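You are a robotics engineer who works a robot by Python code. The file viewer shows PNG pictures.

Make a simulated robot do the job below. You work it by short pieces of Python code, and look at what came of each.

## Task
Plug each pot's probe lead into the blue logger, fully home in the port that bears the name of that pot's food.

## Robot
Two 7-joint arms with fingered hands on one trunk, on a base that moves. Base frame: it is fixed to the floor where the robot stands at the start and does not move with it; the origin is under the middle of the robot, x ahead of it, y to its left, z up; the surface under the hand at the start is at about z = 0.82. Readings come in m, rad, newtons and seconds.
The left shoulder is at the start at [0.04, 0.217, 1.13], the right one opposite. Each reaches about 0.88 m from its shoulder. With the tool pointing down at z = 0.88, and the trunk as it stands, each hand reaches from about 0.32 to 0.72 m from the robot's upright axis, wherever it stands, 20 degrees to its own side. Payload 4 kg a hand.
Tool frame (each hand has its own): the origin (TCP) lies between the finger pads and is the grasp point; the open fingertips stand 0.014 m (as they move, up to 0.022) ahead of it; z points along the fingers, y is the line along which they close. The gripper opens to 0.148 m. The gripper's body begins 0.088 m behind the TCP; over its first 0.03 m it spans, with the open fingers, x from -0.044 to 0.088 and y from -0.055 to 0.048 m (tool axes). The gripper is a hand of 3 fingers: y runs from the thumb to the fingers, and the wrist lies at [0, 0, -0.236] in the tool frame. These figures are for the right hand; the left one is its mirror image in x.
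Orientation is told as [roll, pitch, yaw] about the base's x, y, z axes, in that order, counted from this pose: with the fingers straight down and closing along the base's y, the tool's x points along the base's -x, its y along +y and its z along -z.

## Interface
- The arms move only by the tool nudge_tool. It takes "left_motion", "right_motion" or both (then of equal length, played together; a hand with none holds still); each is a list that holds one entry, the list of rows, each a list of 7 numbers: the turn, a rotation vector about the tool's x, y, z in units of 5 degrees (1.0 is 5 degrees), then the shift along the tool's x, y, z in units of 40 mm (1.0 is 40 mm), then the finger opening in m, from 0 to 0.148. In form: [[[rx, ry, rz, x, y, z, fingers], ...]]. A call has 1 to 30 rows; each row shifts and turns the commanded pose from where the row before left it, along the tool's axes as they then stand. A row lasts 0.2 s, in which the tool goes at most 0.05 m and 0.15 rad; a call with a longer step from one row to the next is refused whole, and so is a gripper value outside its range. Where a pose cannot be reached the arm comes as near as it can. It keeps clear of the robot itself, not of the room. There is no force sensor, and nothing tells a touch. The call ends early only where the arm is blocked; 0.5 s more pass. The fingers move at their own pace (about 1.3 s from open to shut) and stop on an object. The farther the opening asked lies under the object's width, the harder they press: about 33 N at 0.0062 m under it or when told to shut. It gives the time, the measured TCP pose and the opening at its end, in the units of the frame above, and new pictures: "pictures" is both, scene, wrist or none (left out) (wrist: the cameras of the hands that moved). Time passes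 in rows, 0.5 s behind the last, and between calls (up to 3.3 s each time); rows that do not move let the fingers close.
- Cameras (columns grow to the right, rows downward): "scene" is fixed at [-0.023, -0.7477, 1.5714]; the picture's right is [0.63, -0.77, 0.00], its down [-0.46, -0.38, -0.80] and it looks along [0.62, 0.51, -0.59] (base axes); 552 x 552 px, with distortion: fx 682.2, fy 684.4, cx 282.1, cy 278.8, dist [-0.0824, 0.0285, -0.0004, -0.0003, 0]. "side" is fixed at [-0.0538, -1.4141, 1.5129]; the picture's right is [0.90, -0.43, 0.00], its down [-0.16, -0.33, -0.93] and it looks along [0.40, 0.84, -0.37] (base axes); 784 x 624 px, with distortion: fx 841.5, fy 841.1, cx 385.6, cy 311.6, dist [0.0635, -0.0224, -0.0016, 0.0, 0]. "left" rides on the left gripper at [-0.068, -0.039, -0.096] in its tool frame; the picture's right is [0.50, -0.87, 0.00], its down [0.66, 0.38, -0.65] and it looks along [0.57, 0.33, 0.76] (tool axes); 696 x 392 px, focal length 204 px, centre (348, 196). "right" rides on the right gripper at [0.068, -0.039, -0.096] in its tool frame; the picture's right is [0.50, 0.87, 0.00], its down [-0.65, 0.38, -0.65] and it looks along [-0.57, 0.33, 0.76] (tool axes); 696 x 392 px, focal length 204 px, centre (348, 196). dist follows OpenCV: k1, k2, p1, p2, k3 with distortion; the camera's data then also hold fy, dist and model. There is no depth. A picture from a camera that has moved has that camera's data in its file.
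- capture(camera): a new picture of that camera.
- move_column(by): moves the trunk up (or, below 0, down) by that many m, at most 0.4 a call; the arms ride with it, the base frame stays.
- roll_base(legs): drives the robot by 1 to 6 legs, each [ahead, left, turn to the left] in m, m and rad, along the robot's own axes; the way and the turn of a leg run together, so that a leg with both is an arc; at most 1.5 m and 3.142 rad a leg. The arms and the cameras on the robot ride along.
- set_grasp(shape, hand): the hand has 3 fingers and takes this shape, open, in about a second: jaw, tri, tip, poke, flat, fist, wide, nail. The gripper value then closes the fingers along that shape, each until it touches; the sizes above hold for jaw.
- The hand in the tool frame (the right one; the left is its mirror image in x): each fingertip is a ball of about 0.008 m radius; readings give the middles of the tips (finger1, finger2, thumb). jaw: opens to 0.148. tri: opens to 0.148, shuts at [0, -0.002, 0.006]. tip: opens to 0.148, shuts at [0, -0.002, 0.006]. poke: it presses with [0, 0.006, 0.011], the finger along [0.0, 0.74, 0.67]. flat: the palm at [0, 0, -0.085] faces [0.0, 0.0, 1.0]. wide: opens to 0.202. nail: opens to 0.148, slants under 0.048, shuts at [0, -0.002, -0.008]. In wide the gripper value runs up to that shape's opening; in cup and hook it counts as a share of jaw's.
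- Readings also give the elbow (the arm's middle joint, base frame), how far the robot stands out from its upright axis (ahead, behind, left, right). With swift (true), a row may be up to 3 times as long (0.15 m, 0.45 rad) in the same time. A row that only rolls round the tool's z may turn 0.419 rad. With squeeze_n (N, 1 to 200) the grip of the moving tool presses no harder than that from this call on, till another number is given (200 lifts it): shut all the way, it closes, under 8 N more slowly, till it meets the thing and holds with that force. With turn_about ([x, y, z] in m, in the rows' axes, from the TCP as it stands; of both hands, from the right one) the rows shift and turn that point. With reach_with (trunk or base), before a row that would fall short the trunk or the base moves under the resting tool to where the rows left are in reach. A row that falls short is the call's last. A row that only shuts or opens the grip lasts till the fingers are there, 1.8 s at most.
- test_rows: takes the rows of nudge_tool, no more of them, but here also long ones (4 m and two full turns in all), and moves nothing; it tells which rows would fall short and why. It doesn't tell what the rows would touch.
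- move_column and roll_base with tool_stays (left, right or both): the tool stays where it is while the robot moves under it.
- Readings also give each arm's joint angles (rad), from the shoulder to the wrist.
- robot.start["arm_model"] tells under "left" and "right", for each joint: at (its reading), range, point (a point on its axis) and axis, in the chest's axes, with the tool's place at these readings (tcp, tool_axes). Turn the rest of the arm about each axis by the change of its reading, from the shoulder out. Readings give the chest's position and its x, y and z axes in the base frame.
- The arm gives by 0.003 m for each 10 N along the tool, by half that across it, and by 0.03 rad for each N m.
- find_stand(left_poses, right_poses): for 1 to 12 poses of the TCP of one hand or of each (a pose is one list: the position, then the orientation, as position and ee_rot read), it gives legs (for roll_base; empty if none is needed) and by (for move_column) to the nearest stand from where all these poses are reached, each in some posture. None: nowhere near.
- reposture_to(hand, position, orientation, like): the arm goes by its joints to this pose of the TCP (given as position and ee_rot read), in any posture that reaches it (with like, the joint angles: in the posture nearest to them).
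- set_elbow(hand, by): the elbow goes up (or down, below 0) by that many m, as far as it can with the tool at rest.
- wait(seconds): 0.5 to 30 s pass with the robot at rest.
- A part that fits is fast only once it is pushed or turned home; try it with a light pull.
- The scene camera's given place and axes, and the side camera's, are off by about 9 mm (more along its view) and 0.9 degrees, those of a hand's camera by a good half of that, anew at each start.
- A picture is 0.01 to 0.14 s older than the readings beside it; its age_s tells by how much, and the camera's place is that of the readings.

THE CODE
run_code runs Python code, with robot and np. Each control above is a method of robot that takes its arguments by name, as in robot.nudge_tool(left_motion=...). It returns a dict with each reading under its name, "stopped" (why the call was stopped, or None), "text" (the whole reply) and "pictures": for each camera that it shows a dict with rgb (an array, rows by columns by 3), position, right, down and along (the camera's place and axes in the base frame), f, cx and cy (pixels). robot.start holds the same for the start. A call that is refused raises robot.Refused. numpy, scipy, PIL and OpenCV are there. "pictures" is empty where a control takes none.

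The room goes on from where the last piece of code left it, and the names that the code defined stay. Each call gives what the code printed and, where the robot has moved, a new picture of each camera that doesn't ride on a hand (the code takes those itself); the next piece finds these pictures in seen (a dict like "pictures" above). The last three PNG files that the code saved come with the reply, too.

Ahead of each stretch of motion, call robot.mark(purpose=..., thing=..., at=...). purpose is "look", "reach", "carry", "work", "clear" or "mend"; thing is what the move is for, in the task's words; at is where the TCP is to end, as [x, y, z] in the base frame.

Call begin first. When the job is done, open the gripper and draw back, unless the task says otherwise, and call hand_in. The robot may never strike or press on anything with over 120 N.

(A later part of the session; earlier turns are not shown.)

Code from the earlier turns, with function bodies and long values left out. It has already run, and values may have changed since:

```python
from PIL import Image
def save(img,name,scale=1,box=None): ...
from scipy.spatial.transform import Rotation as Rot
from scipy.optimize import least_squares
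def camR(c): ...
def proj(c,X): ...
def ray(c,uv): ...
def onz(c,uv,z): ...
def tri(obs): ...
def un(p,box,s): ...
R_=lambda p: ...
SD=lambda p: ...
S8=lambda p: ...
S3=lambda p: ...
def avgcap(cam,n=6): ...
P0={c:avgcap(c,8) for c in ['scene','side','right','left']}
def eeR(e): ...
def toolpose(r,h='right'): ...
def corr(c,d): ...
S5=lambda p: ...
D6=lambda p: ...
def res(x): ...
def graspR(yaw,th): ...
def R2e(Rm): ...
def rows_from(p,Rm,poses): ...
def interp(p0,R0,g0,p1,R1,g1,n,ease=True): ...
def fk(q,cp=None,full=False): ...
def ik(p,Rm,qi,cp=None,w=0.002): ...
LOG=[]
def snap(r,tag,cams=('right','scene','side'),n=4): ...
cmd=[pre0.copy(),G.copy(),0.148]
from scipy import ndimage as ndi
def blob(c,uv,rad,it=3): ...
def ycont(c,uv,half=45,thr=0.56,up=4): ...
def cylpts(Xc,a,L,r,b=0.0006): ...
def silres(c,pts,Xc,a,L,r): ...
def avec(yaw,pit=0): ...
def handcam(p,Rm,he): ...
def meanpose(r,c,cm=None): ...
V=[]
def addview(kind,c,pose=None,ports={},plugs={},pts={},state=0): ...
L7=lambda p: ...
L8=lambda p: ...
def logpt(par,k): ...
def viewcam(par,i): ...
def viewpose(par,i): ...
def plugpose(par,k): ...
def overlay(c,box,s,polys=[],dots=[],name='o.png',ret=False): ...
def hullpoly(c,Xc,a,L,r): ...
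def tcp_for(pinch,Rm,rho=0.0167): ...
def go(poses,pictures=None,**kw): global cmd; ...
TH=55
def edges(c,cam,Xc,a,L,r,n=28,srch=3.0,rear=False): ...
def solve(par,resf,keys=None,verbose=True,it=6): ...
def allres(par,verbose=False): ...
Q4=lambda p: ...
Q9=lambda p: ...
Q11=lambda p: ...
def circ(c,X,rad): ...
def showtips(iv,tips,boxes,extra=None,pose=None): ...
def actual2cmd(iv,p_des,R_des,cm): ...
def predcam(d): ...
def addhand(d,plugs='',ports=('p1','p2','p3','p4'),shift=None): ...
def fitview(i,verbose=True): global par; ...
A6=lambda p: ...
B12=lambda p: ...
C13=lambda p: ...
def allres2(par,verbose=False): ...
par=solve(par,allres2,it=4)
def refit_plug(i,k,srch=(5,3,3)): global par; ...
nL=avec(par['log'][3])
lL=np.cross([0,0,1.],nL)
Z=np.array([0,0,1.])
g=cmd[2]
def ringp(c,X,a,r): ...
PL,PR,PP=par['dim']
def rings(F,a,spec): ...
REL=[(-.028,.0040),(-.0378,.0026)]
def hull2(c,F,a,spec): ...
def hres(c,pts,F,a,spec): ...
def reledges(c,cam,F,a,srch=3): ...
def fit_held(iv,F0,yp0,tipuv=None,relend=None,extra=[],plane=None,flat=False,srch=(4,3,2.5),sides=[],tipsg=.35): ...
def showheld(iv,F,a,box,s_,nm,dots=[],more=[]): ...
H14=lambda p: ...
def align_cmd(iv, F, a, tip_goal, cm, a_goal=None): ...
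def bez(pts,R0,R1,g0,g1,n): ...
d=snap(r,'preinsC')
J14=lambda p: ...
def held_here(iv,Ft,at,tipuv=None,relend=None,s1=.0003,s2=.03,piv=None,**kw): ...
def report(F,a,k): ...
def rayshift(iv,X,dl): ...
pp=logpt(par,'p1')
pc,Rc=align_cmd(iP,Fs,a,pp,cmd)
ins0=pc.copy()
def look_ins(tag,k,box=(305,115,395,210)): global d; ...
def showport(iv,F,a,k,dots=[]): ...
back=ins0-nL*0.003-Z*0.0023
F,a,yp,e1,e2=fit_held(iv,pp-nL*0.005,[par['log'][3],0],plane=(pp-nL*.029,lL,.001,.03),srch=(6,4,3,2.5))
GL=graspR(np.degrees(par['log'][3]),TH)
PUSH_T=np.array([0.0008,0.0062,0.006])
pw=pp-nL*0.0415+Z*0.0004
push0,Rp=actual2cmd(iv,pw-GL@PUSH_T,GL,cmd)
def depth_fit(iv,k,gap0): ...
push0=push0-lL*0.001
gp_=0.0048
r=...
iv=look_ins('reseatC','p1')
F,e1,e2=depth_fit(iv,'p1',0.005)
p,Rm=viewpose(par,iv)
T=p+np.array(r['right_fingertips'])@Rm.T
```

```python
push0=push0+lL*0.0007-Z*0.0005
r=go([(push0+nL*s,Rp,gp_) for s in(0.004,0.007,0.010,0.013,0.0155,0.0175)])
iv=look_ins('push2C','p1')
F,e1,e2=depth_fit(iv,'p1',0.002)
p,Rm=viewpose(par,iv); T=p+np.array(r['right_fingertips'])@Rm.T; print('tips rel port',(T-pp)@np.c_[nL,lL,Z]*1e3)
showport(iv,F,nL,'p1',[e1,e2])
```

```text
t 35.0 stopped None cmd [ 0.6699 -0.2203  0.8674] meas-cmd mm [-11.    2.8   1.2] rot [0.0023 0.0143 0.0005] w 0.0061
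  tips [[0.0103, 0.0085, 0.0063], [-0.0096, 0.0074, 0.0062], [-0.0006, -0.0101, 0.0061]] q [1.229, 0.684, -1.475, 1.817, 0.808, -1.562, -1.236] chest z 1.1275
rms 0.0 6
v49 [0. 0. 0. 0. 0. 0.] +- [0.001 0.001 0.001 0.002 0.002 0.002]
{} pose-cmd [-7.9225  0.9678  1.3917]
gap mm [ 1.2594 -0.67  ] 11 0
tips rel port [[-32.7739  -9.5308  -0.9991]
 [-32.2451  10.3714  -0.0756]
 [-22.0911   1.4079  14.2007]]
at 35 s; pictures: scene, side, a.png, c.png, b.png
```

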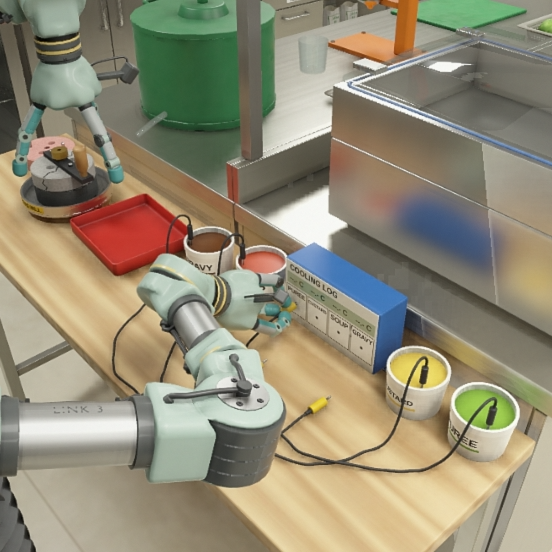

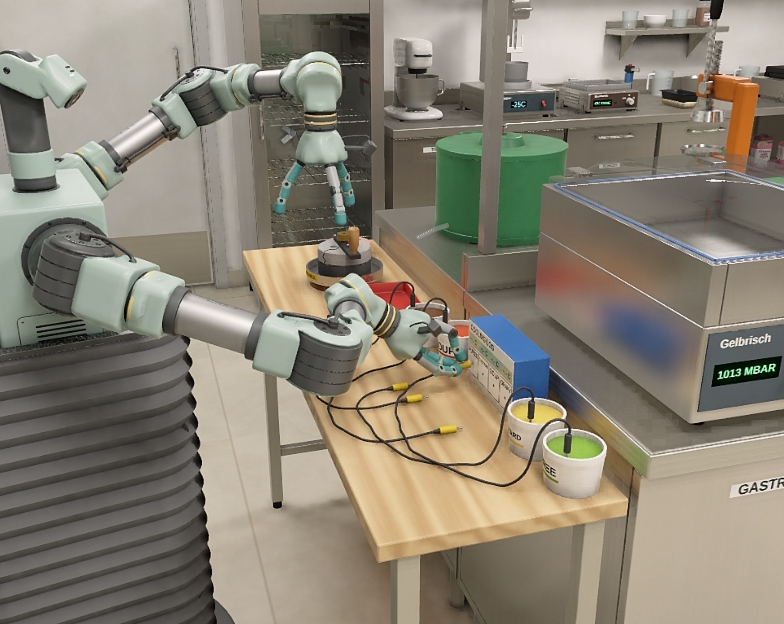

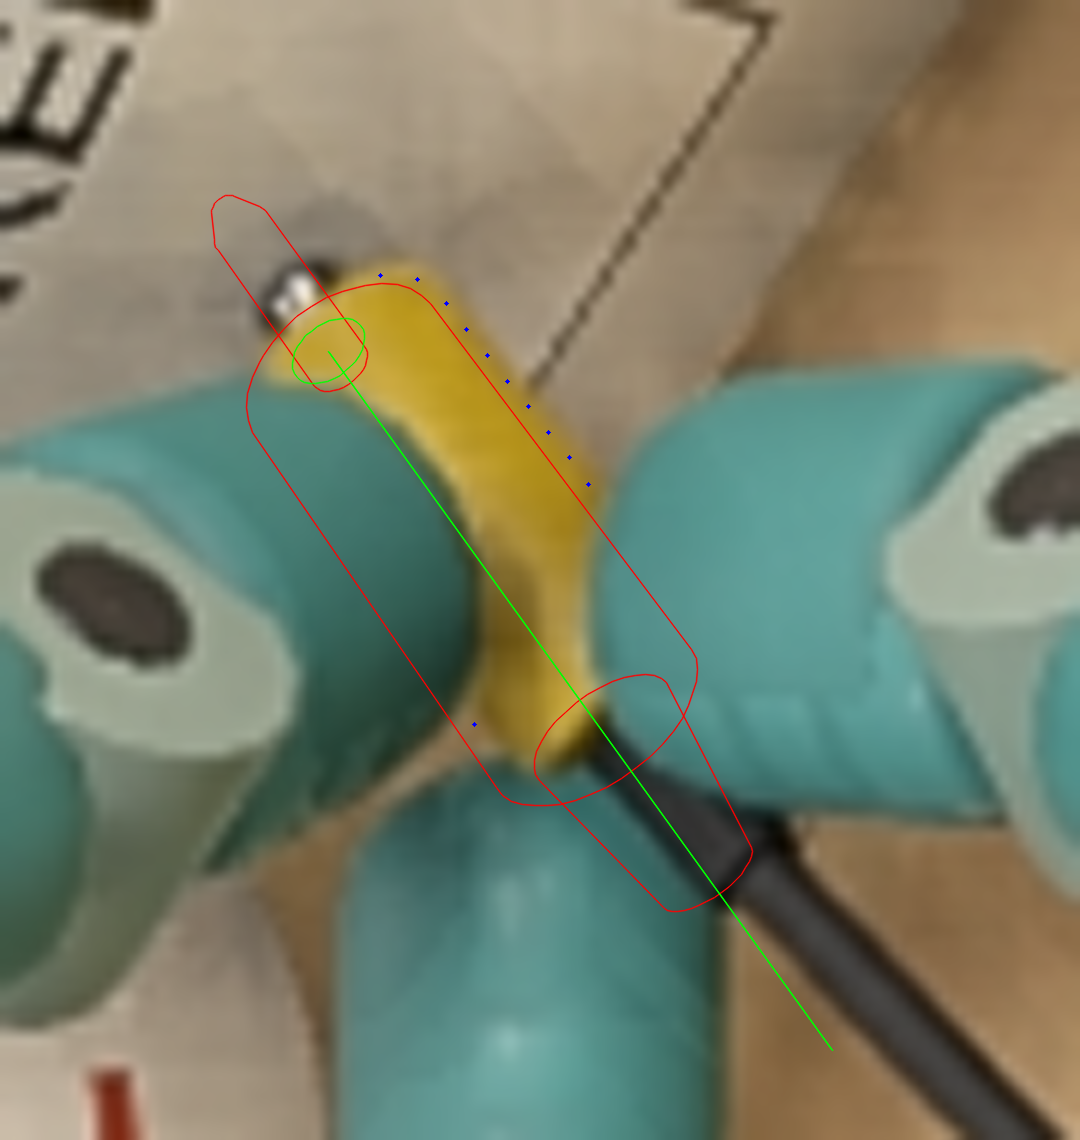

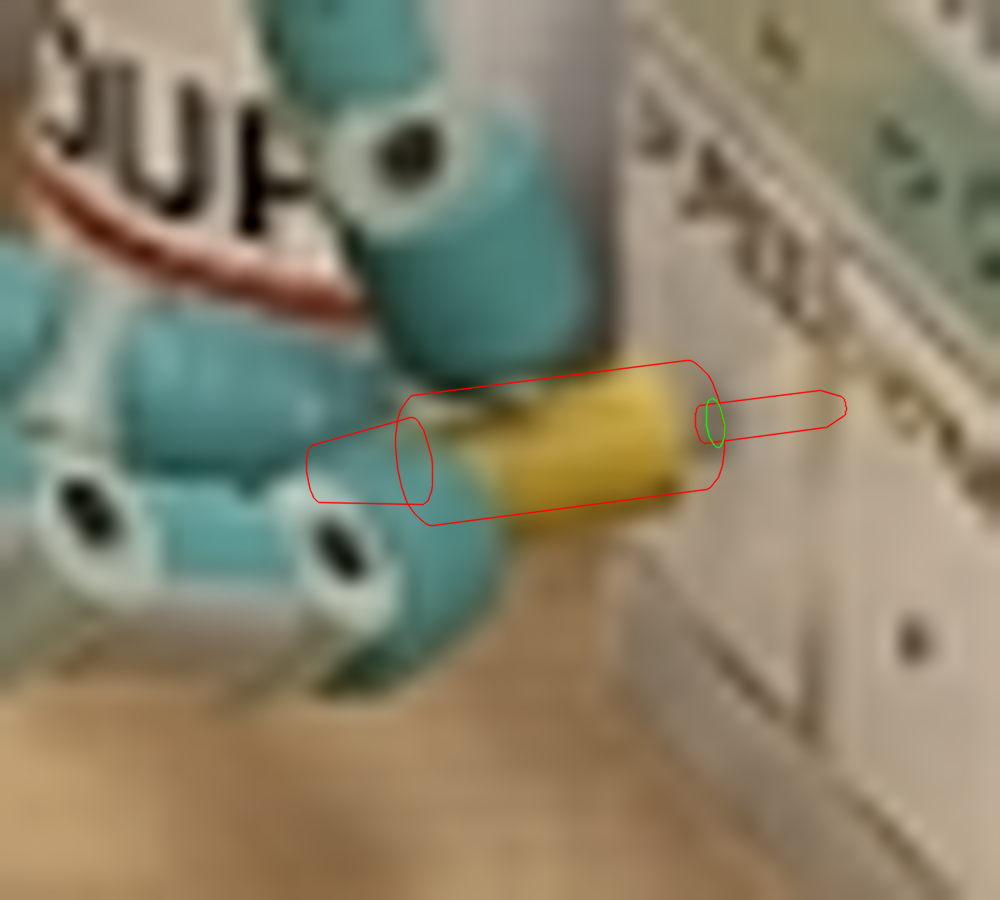

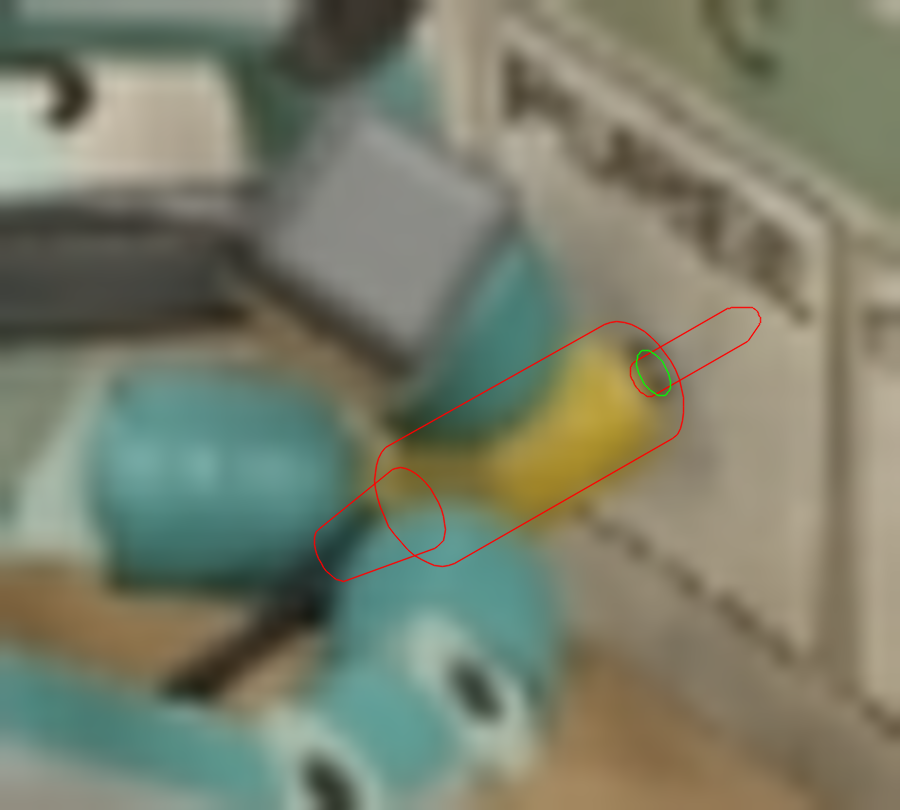

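```python
tags=['ins1C','ins2C','ins3C','backC','push1C','reseatC','push2C']
Ld={x['tag']:x for x in LOG}
cS=corr(P0['side'],par['side']); cN=corr(P0['scene'],par['scene'])
def frontedge(img,cam,pp,offs=(-0.002,0,0.002)):
    img=np.asarray(img,float); ch=(img[...,0]+img[...,1])/2-img[...,2]
    o=np.array(cam['position']); v=(pp-o)/np.linalg.norm(pp-o); e=np.cross(v,nL); e/=np.linalg.norm(e); n=np.cross(nL,e); n*=-np.sign(n@v)
    out=[]
    for q in offs:
        s=np.arange(-0.016,0.008,0.0001); X=pp+np.outer(s,nL)+e*q+n*np.sqrt(.006**2-q*q)
        u=proj(cam,X); w=ndi.map_coordinates(ch,u.T[::-1],order=3); hi=w[:70].max(); lo=w[-30:].mean(); m=(hi+lo)/2
        j=np.nonzero((w[:-1]>=m)&(w[1:]<m))[0]; out.append(s[j[-1]]*1e3 if len(j) else np.nan)
    return np.round(out,2)
tiles=[]
for t in tags:
    x=Ld[t]; print(t,'side',frontedge(x['side']['rgb'],cS,pp),'scene',frontedge(x['scene']['rgb'],cN,pp))
for t in ['ins2C','backC','push1C','reseatC','push2C','ins3C']:
    x=Ld[t]; F=pp-nL*0.005
    tiles.append(overlay(x['side'],(450,353,480,375),20,[(hullpoly(cS,F-nL*PL/2,nL,PL,PR),(255,0,0))],ret=True))
Image.fromarray(np.vstack([np.hstack(tiles[i:i+2]) for i in(0,2,4)])).save('a.png')
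save(Ld['push2C']['right'],'b.png',2)
```

```text
ins1C side [-10.9 -10.8 -10.6] scene [-11.3 -11.4 -11.4]
ins2C side [-7.2 -7.2 -6.8] scene [-7.2 -6.9 -6.6]
ins3C side [nan nan nan] scene [-5.2  nan  nan]
backC side [-6.9 -6.9 -6.8] scene [-6.5 -6.5 -6.6]
push1C side [-6.4 -6.3 -6.2] scene [-6.1 -6.2 -6.2]
reseatC side [-6.  -5.9 -5.8] scene [-6.1 -6.  -5.9]
push2C side [-6.4 -6.2 -6. ] scene [-6.1 -6.2 -6.1]
at 35 s; pictures: a.png, b.png
```

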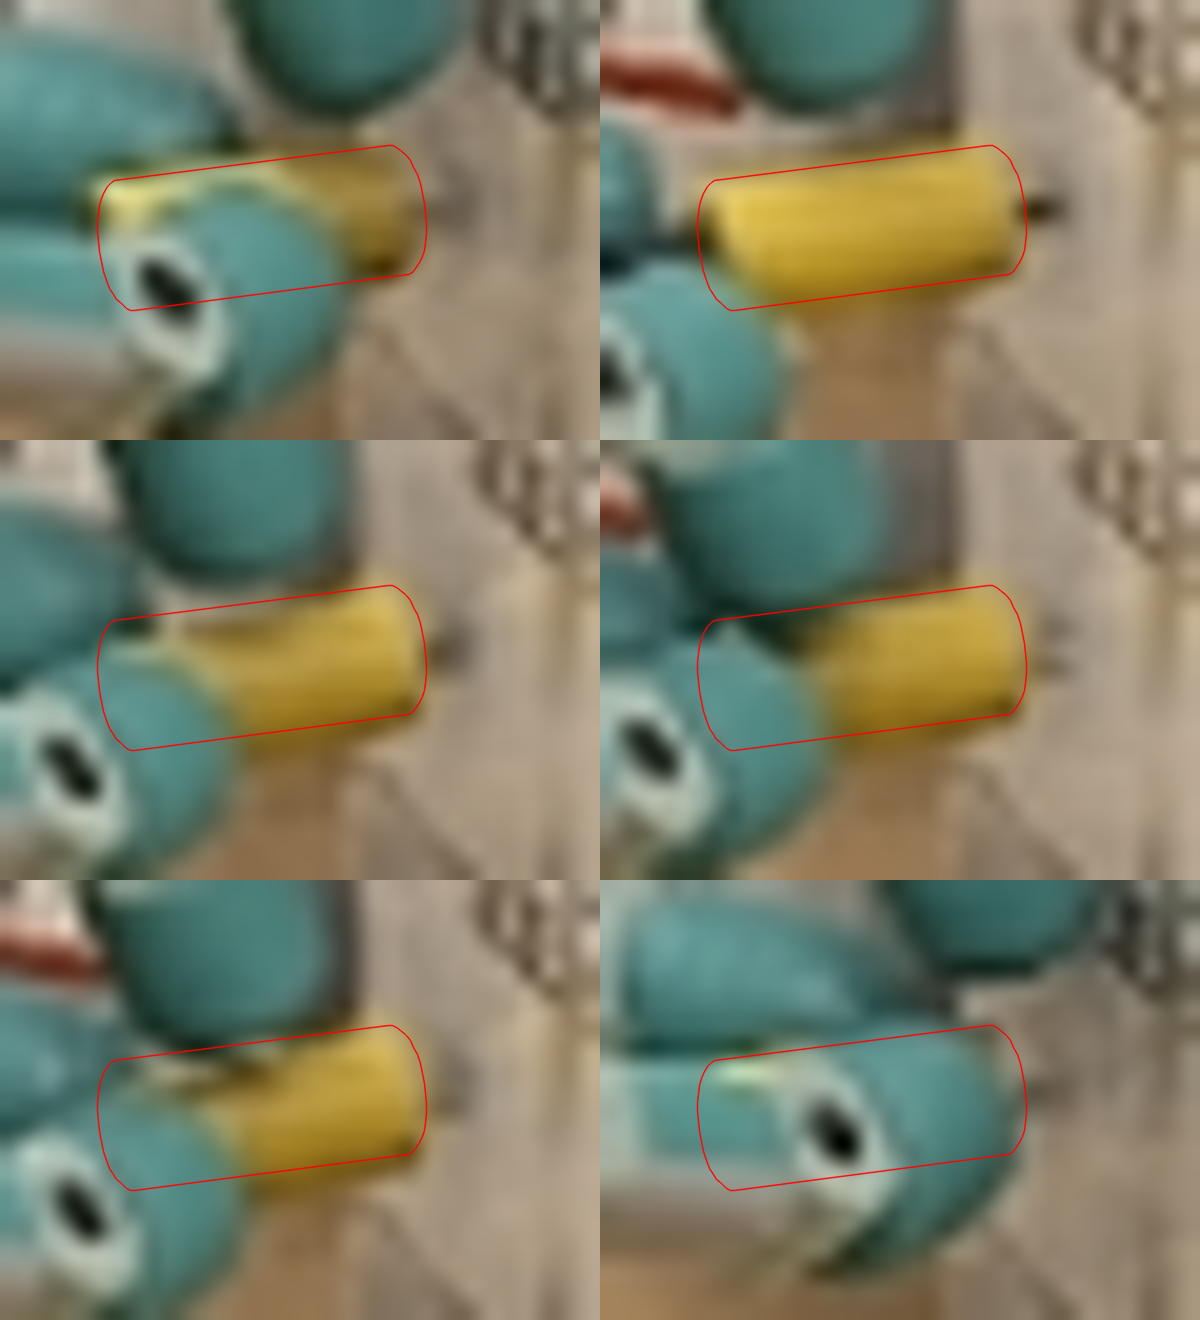

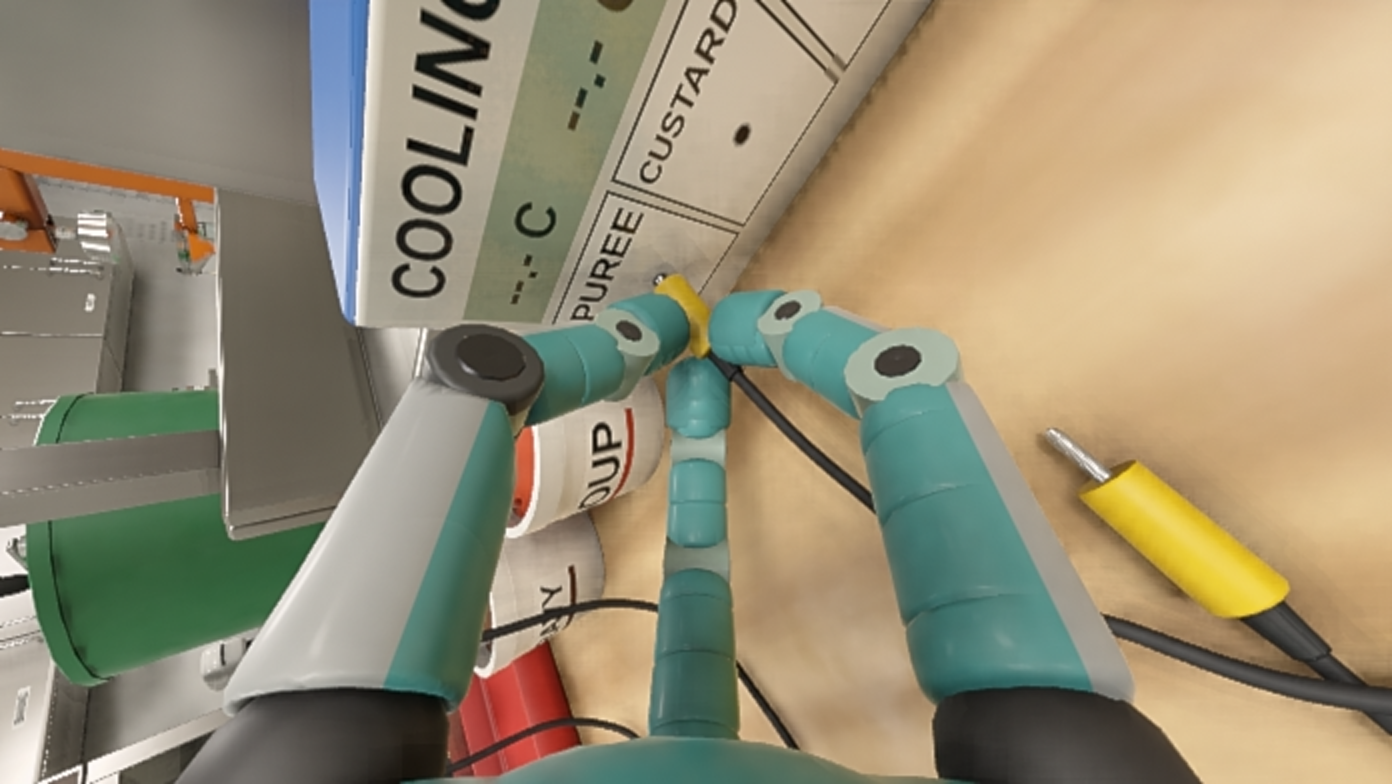

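```python
base=push0+nL*0.0165
r=go([(base+Z*s,Rp,gp_) for s in(0.001,0.002,0.003,0.0035)])
def status(tag,k):
    global d
    pp=logpt(par,k); d=snap(r,tag); d['cmd']=(cmd[0].copy(),cmd[1].copy())
    print('side',frontedge(d['side']['rgb'],cS,pp),'scene',frontedge(d['scene']['rgb'],cN,pp),'meas-cmd',(meanpose(r,d['right'])[0]-cmd[0])@np.c_[nL,lL,Z]*1e3)
    gap=-np.nanmean(np.r_[frontedge(d['side']['rgb'],cS,pp),frontedge(d['scene']['rgb'],cN,pp)])/1e3
    if not np.isfinite(gap): gap=0
    F=pp-nL*gap; t=[]
    for kind,cc in(('side',cS),('scene',cN)):
        u=proj(cc,pp).astype(int); t.append(overlay(d[kind],(u[0]-28,u[1]-14,u[0]+8,u[1]+20),18,[(hullpoly(cc,F-nL*PL/2,nL,PL,PR),(255,0,0)),(ringp(cc,pp,nL,.00225),(0,255,0))],ret=True))
    Image.fromarray(np.hstack(t)).save('b.png'); save(d['right'],'a.png',10,(295,110,405,210))
status('sweep1C','p1')
```

```text
t 36.4 stopped None cmd [ 0.6689 -0.2202  0.8709] meas-cmd mm [-9.4  1.7 -0.3] rot [0.0017 0.0104 0.0015] w 0.0035
  tips [[0.0102, 0.0034, 0.0069], [-0.0105, 0.0033, 0.0062], [-0.0006, -0.0101, 0.0061]] q [1.232, 0.688, -1.473, 1.82, 0.808, -1.564, -1.236] chest z 1.1281
side [-0.  -0.1 -0.2] scene [ 0.8 -0.  -0.5] meas-cmd [-9.3318 -0.2166  0.4897]
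at 36 s; pictures: scene, side, b.png, a.png
```

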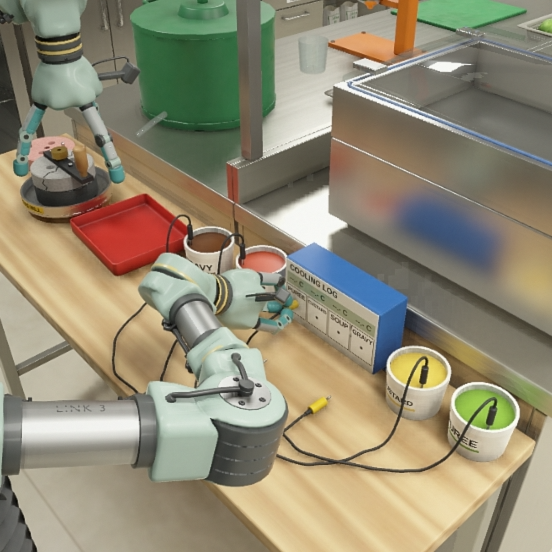

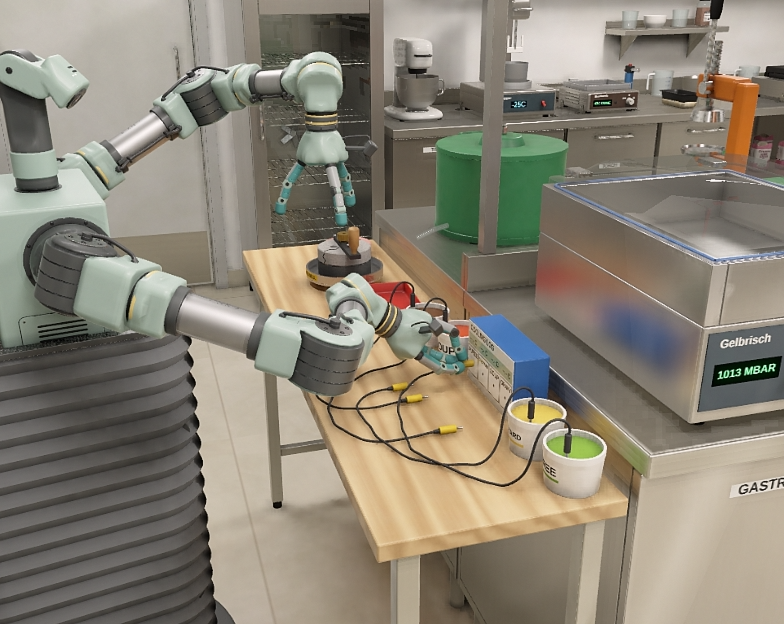

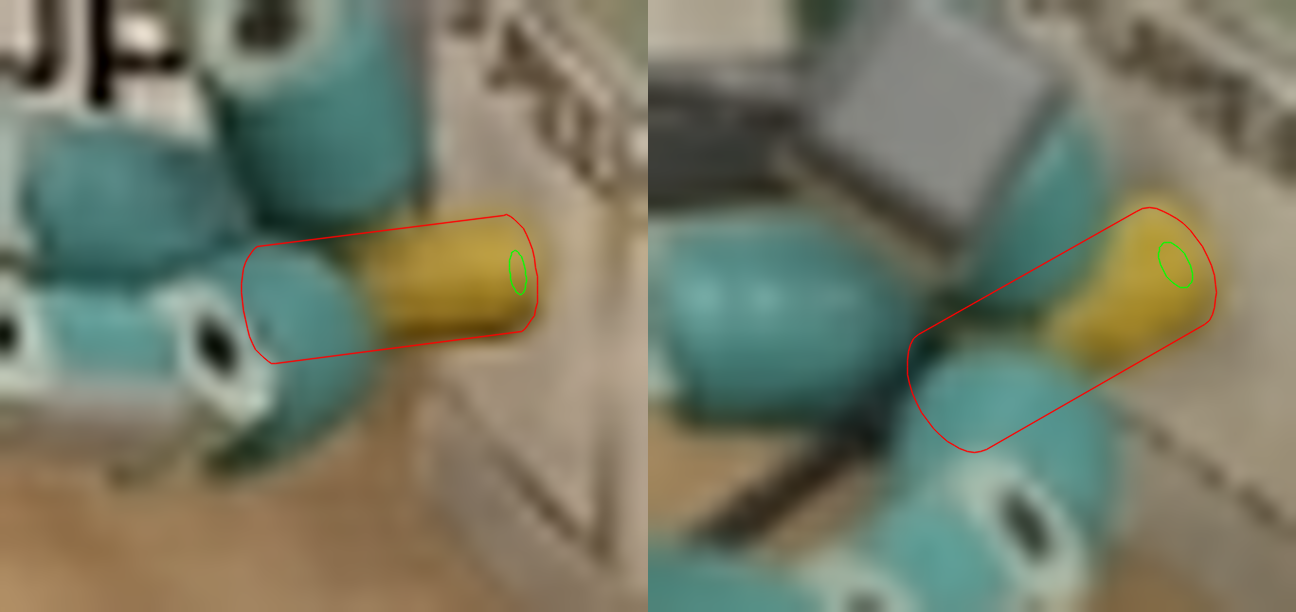

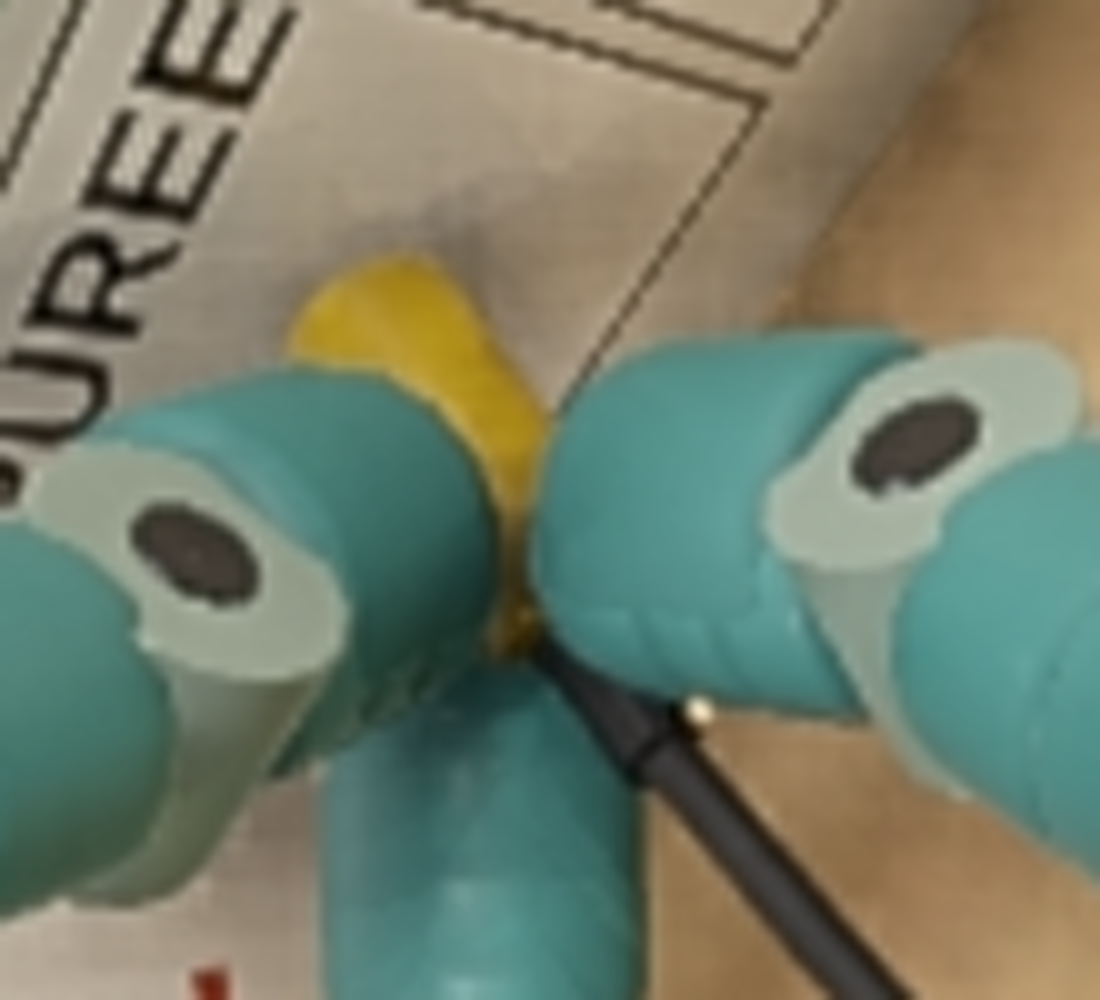

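```python
r=go([(push0+nL*0.013+Z*0.0025,Rp,gp_),(push0+nL*0.0095+Z*0.001,Rp,gp_),(push0+nL*0.007+Z*0.0005,Rp,gp_),(push0+nL*0.005+Z*0.0005,Rp,gp_)])
status('pullC','p1')
```

```text
t 37.9 stopped None cmd [ 0.6576 -0.2183  0.8679] meas-cmd mm [ 1.1 -1.1  0.5] rot [ 0.0006 -0.0026 -0.0015] w 0.0038
  tips [[0.0094, 0.0028, 0.0058], [-0.0086, 0.0021, 0.0056], [-0.0001, -0.0113, 0.0057]] q [1.218, 0.695, -1.471, 1.848, 0.787, -1.587, -1.21] chest z 1.1285
side [-0.1 -0.1 -0.3] scene [ 0.6 -0.1 -0.5] meas-cmd [-0.1196 -0.5435  1.1022]
at 38 s; pictures: scene, side, b.png, a.png
```

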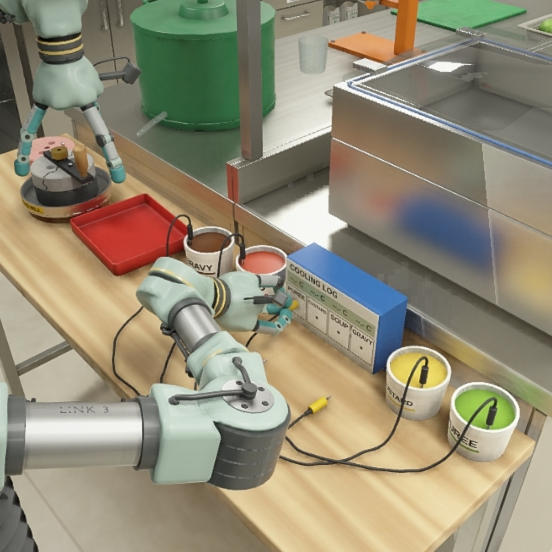

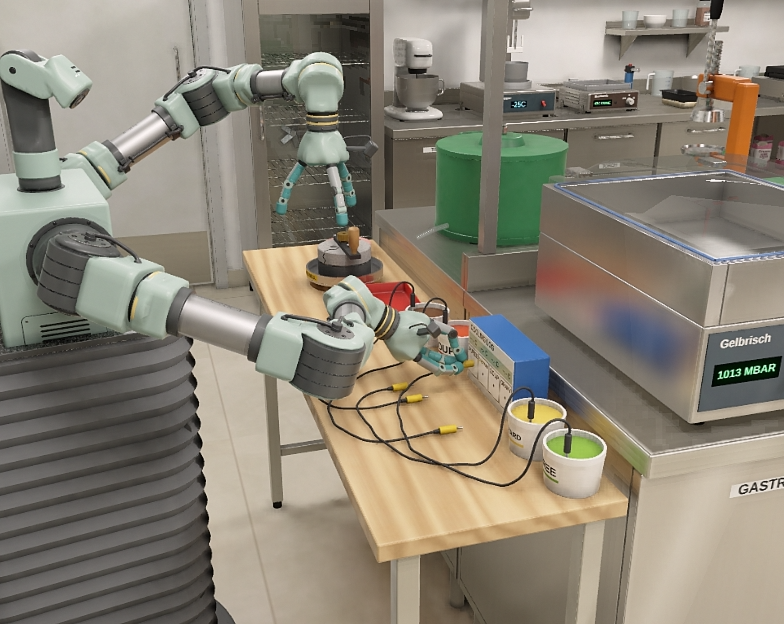

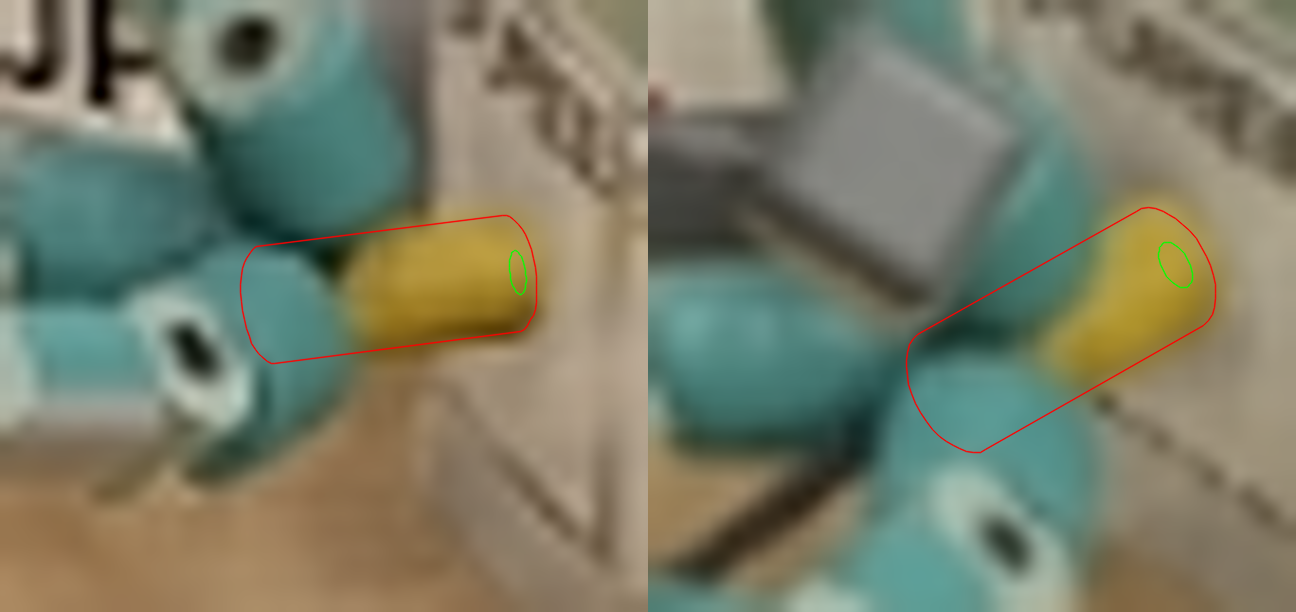

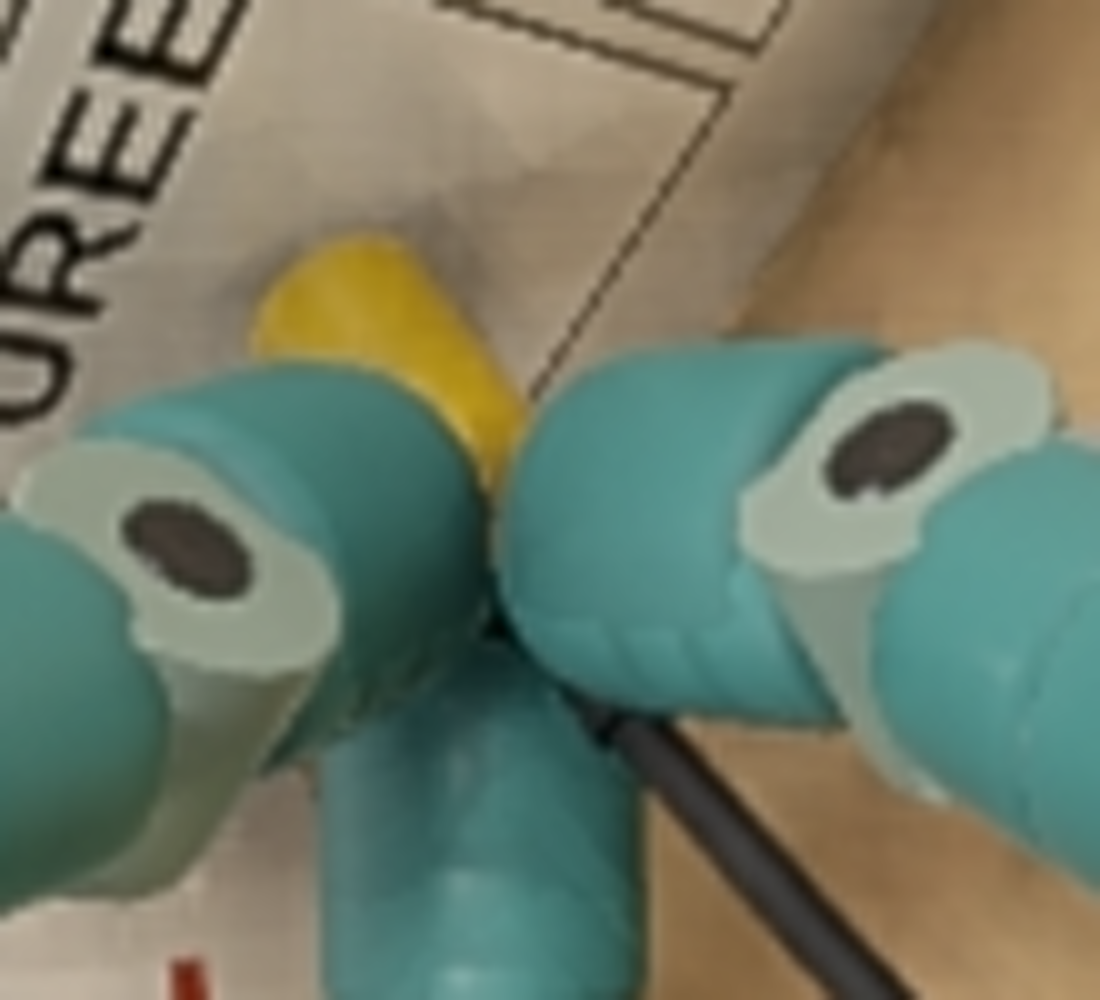

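```python
OFF=np.array([0.0,0.0006,0.0004]); ROFF=GL@Rp.T     # actual = cmd + OFF, actual R = ROFF @ cmd R
print(Rot.from_matrix(ROFF).as_rotvec())
ZT=par['zp'][0]-0.006
def grasp_pose(k,behind=0.034,ytip=0.0050):
    Xc,a=plugpose(par,k); Gk=graspR(np.degrees(par[k][2]),TH); pw=Xc+a*(PL/2-behind); pw[2]=ZT+0.008
    return pw-Gk@np.array([0.0008,ytip,0.006]),Gk,a
# check D in the fixed pictures
for kind,cc in(('side',cS),('scene',cN)):
    e=edges(d[kind],cc,*plugpose(par,'D'),PL,PR); print(kind,np.round(silres(cc,e,*plugpose(par,'D'),PL,PR),1))
gD,GD,aD=grasp_pose('D'); atD=gD+Z*0.0045-OFF; RD=ROFF.T@GD
c0=cmd[0].copy()
robot.mark(purpose='clear',thing='puree probe lead plug',at=(c0-nL*0.012+Z*0.026).tolist())
ps=[(c0,Rp,0.02),(c0-nL*0.002+Z*0.005,Rp,0.02),(c0-nL*0.006+Z*0.015,Rp,0.02),(c0-nL*0.014+Z*0.026,Rp,0.02)]
c1=ps[-1][0]
ps2=bez([c1,c1-nL*0.03+Z*0.015-lL*0.03,atD-aD*0.02+Z*0.06,atD-aD*0.012+Z*0.02,atD],Rp,RD,0.02,0.02,13)
print(robot.test_rows(right_motion=[rows_from(cmd[0],cmd[1],ps+ps2)])['text'])
r=go(ps)
robot.mark(purpose='reach',thing='soup probe lead plug',at=gD.tolist())
r=go(ps2)
d=snap(r,'atD'); d['cmd']=(cmd[0].copy(),cmd[1].copy())
iv=addhand(d,'D'); print(V[iv]['pts'])
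def rel_tips(iv,k):
    Xc,a=plugpose(par,k); p,Rm=viewpose(par,iv); T=p+np.array(d['r']['right_fingertips'])@Rm.T
    print('tips rel front (along,left,up) mm',(T-Xc-a*PL/2)@np.c_[a,np.cross(Z,a),Z]*1e3)
rel_tips(iv,'D'); print('actual - grasp',(viewpose(par,iv)[0]-gD)*1e3)
Xc,a=plugpose(par,'D'); showheld(iv,Xc+a*PL/2,a,(280,100,420,220),9,'a.png'); save(d['right'],'b.png',2)
```

```text
[ 0.0011  0.0004 -0.0011]
side [-0.4 -0.2 -0.2 -0.2 -0.2 -0.2 -0.2 -0.3 -0.3 -1.5  0.1  0.1  0.1  0.   0.   0.1 -0.  -0.1 -0.3  0.   0. ]
scene [ 0.2  0.   0.   0.   0.   0.  -0.  -0.1 -0.2 -0.   0.1  0.   0.2  0.2  0.2  0.3  0.3  0.3  0.3  0.5]
every row is in reach
right fingertips at the last pose, as now bent (base frame): [[0.54, -0.373, 0.835], [0.543, -0.356, 0.835], [0.55, -0.366, 0.846]]
t 39.6 stopped None cmd [ 0.6437 -0.2161  0.8939] meas-cmd mm [-1.   0.6  0.2] rot [ 0.0026 -0.003  -0.0015] w 0.0204
  tips [[0.0154, 0.0087, 0.0048], [-0.0162, 0.0082, 0.0061], [-0.0001, -0.0179, 0.0058]] q [1.251, 0.714, -1.449, 1.937, 0.871, -1.689, -1.175] chest z 1.1285
t 42.6 stopped None cmd [ 0.5389 -0.3635  0.8402] meas-cmd mm [ 0.4  0.7 -0.5] rot [ 0.0009 -0.0007 -0.0037] w 0.0204
  tips [[0.0154, 0.0087, 0.0048], [-0.0162, 0.0082, 0.0061], [-0.0001, -0.0179, 0.0058]] q [1.061, 1.197, -1.518, 2.182, 0.536, -1.333, -1.213] chest z 1.1298
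rms 0.26852348593548675 24
v52 [-0.0001 -0.0005 -0.0003  0.      0.0002 -0.0008] +- [0.0005 0.0002 0.0003 0.0017 0.0017 0.0014]
{'p3': array([229.3805, 129.9839]), 'p4': array([239.6935,  81.3935])}
tips rel front (along,left,up) mm [[-37.5678 -15.5319   3.5448]
 [-36.1005  16.0625   3.1661]
 [-21.4695  -0.0603  24.7647]]
actual - grasp [-0.565  -0.842   3.8672]
at 43 s; pictures: scene, side, a.png, b.png
```

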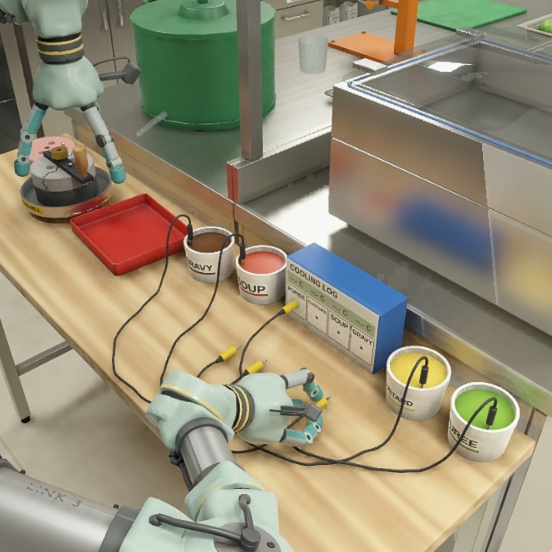

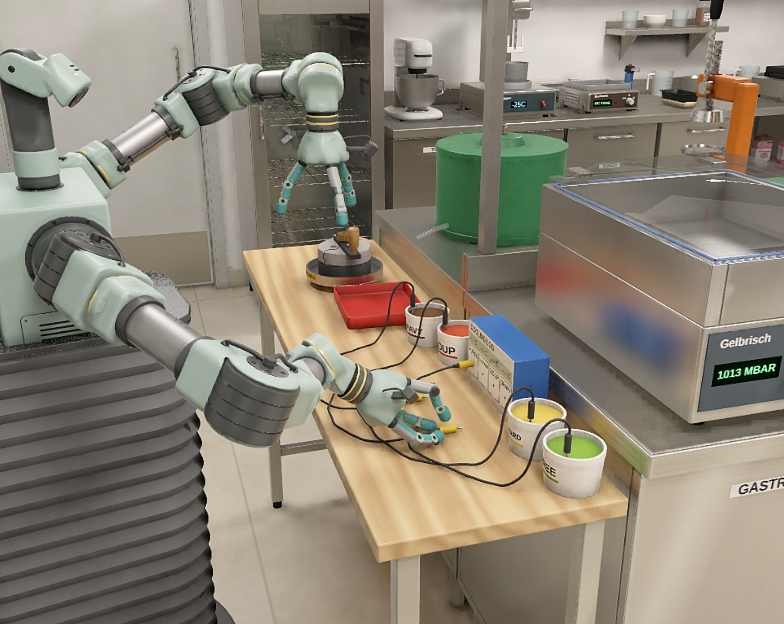

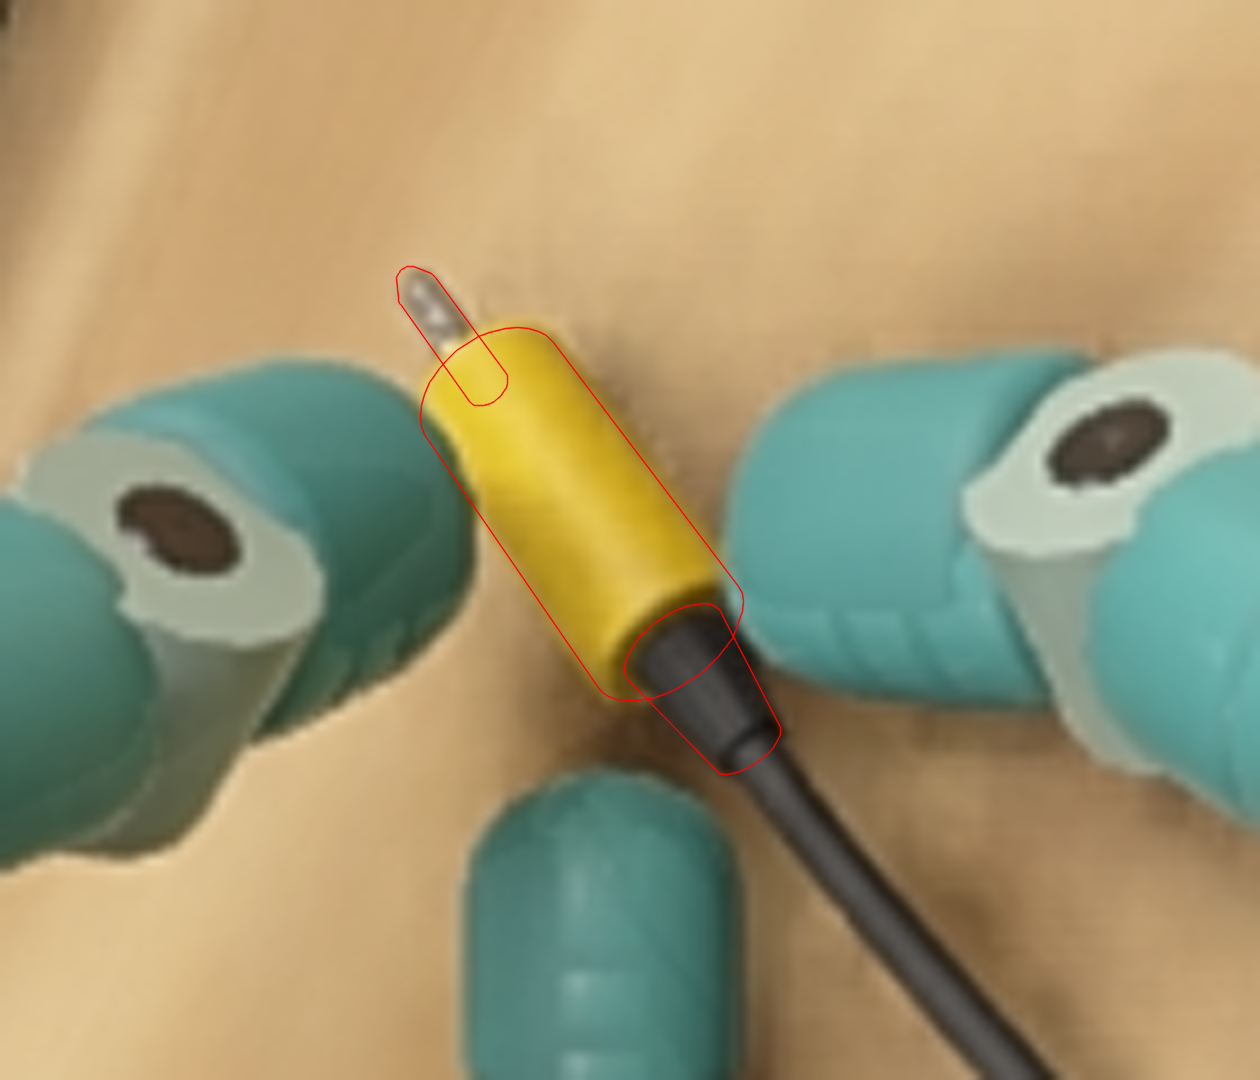

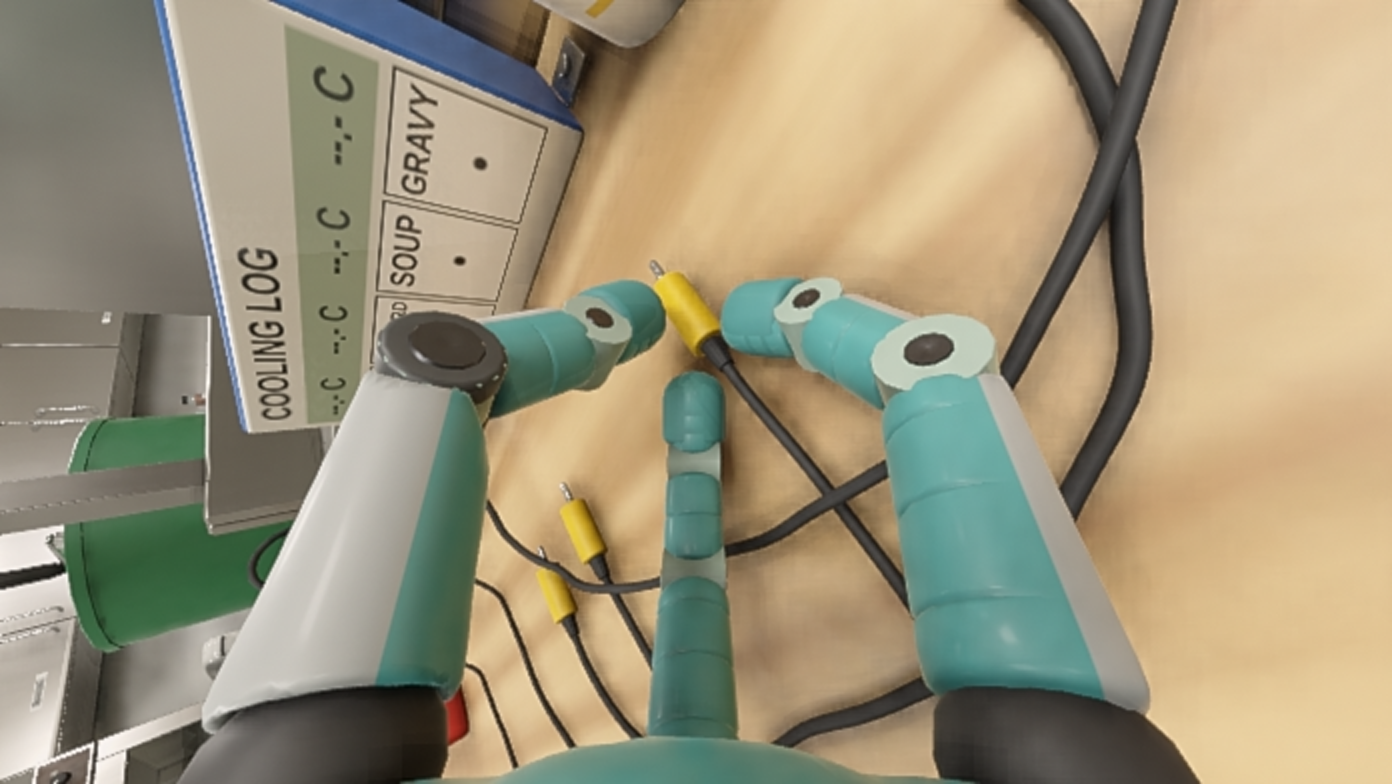

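```python
def close_on(iv,gpos,Gk,w=0.0055):
    pc,Rc=actual2cmd(iv,gpos,Gk,cmd)
    return go([(pc+Z*0.0022,Rc,0.02),(pc+Z*0.0008,Rc,0.0135),(pc-Z*0.0005,Rc,0.0095),(pc-Z*0.0008,Rc,w),(pc-Z*0.0008,Rc,w),(pc-Z*0.0008,Rc,w)])
r=close_on(iv,gD+aD*0.0005,GD)
d=snap(r,'gripD'); d['cmd']=(cmd[0].copy(),cmd[1].copy())
iv=addhand(d,''); print(V[iv]['pts'])
Xc,a=plugpose(par,'D')
F,a,yp,e1,e2=fit_held(iv,Xc+a*(PL/2+0.001),[par['D'][2],0],flat=True,srch=(6,4,3))
p,Rm=viewpose(par,iv); T=p+np.array(r['right_fingertips'])@Rm.T; print((T-F)@np.c_[a,np.cross(Z,a),Z]*1e3)
showheld(iv,F,a,(300,110,400,210),12,'a.png',[e1,e2])
addview('side',d['side']); showheld(len(V)-1,F,a,(410,400,470,450),18,'b.png')
```

```text
t 44.3 stopped None cmd [ 0.54   -0.3628  0.8355] meas-cmd mm [-1.  -0.3 -0.3] rot [-0.0004 -0.0001  0.0006] w 0.0144
  tips [[0.008, 0.0025, 0.0018], [-0.008, 0.0019, 0.0019], [-0.0007, -0.0048, 0.0012]] q [1.054, 1.192, -1.522, 2.171, 0.522, -1.312, -1.22] chest z 1.1298
rms 0.2259131014610024 10
v53 [ 0.0004 -0.0001 -0.0004 -0.0001  0.0003 -0.0003] +- [0.0007 0.0003 0.0003 0.0017 0.0019 0.0019]
{'p3': array([224.2084, 127.3644]), 'p4': array([234.0418,  77.1329])}
F [ 0.5771 -0.3686  0.8266] yaw,pitch deg [-8.4626 -0.0017] sd [0.3052 0.1876 0.0999 1.2468 0.171 ] n 18 0 rms 0.1985282722616772
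[[-38.6221  -7.8379   5.8668]
 [-38.0439   8.1578   6.284 ]
 [-34.8436   0.8333  12.1813]]
at 44 s; pictures: scene, side, a.png, b.png
```

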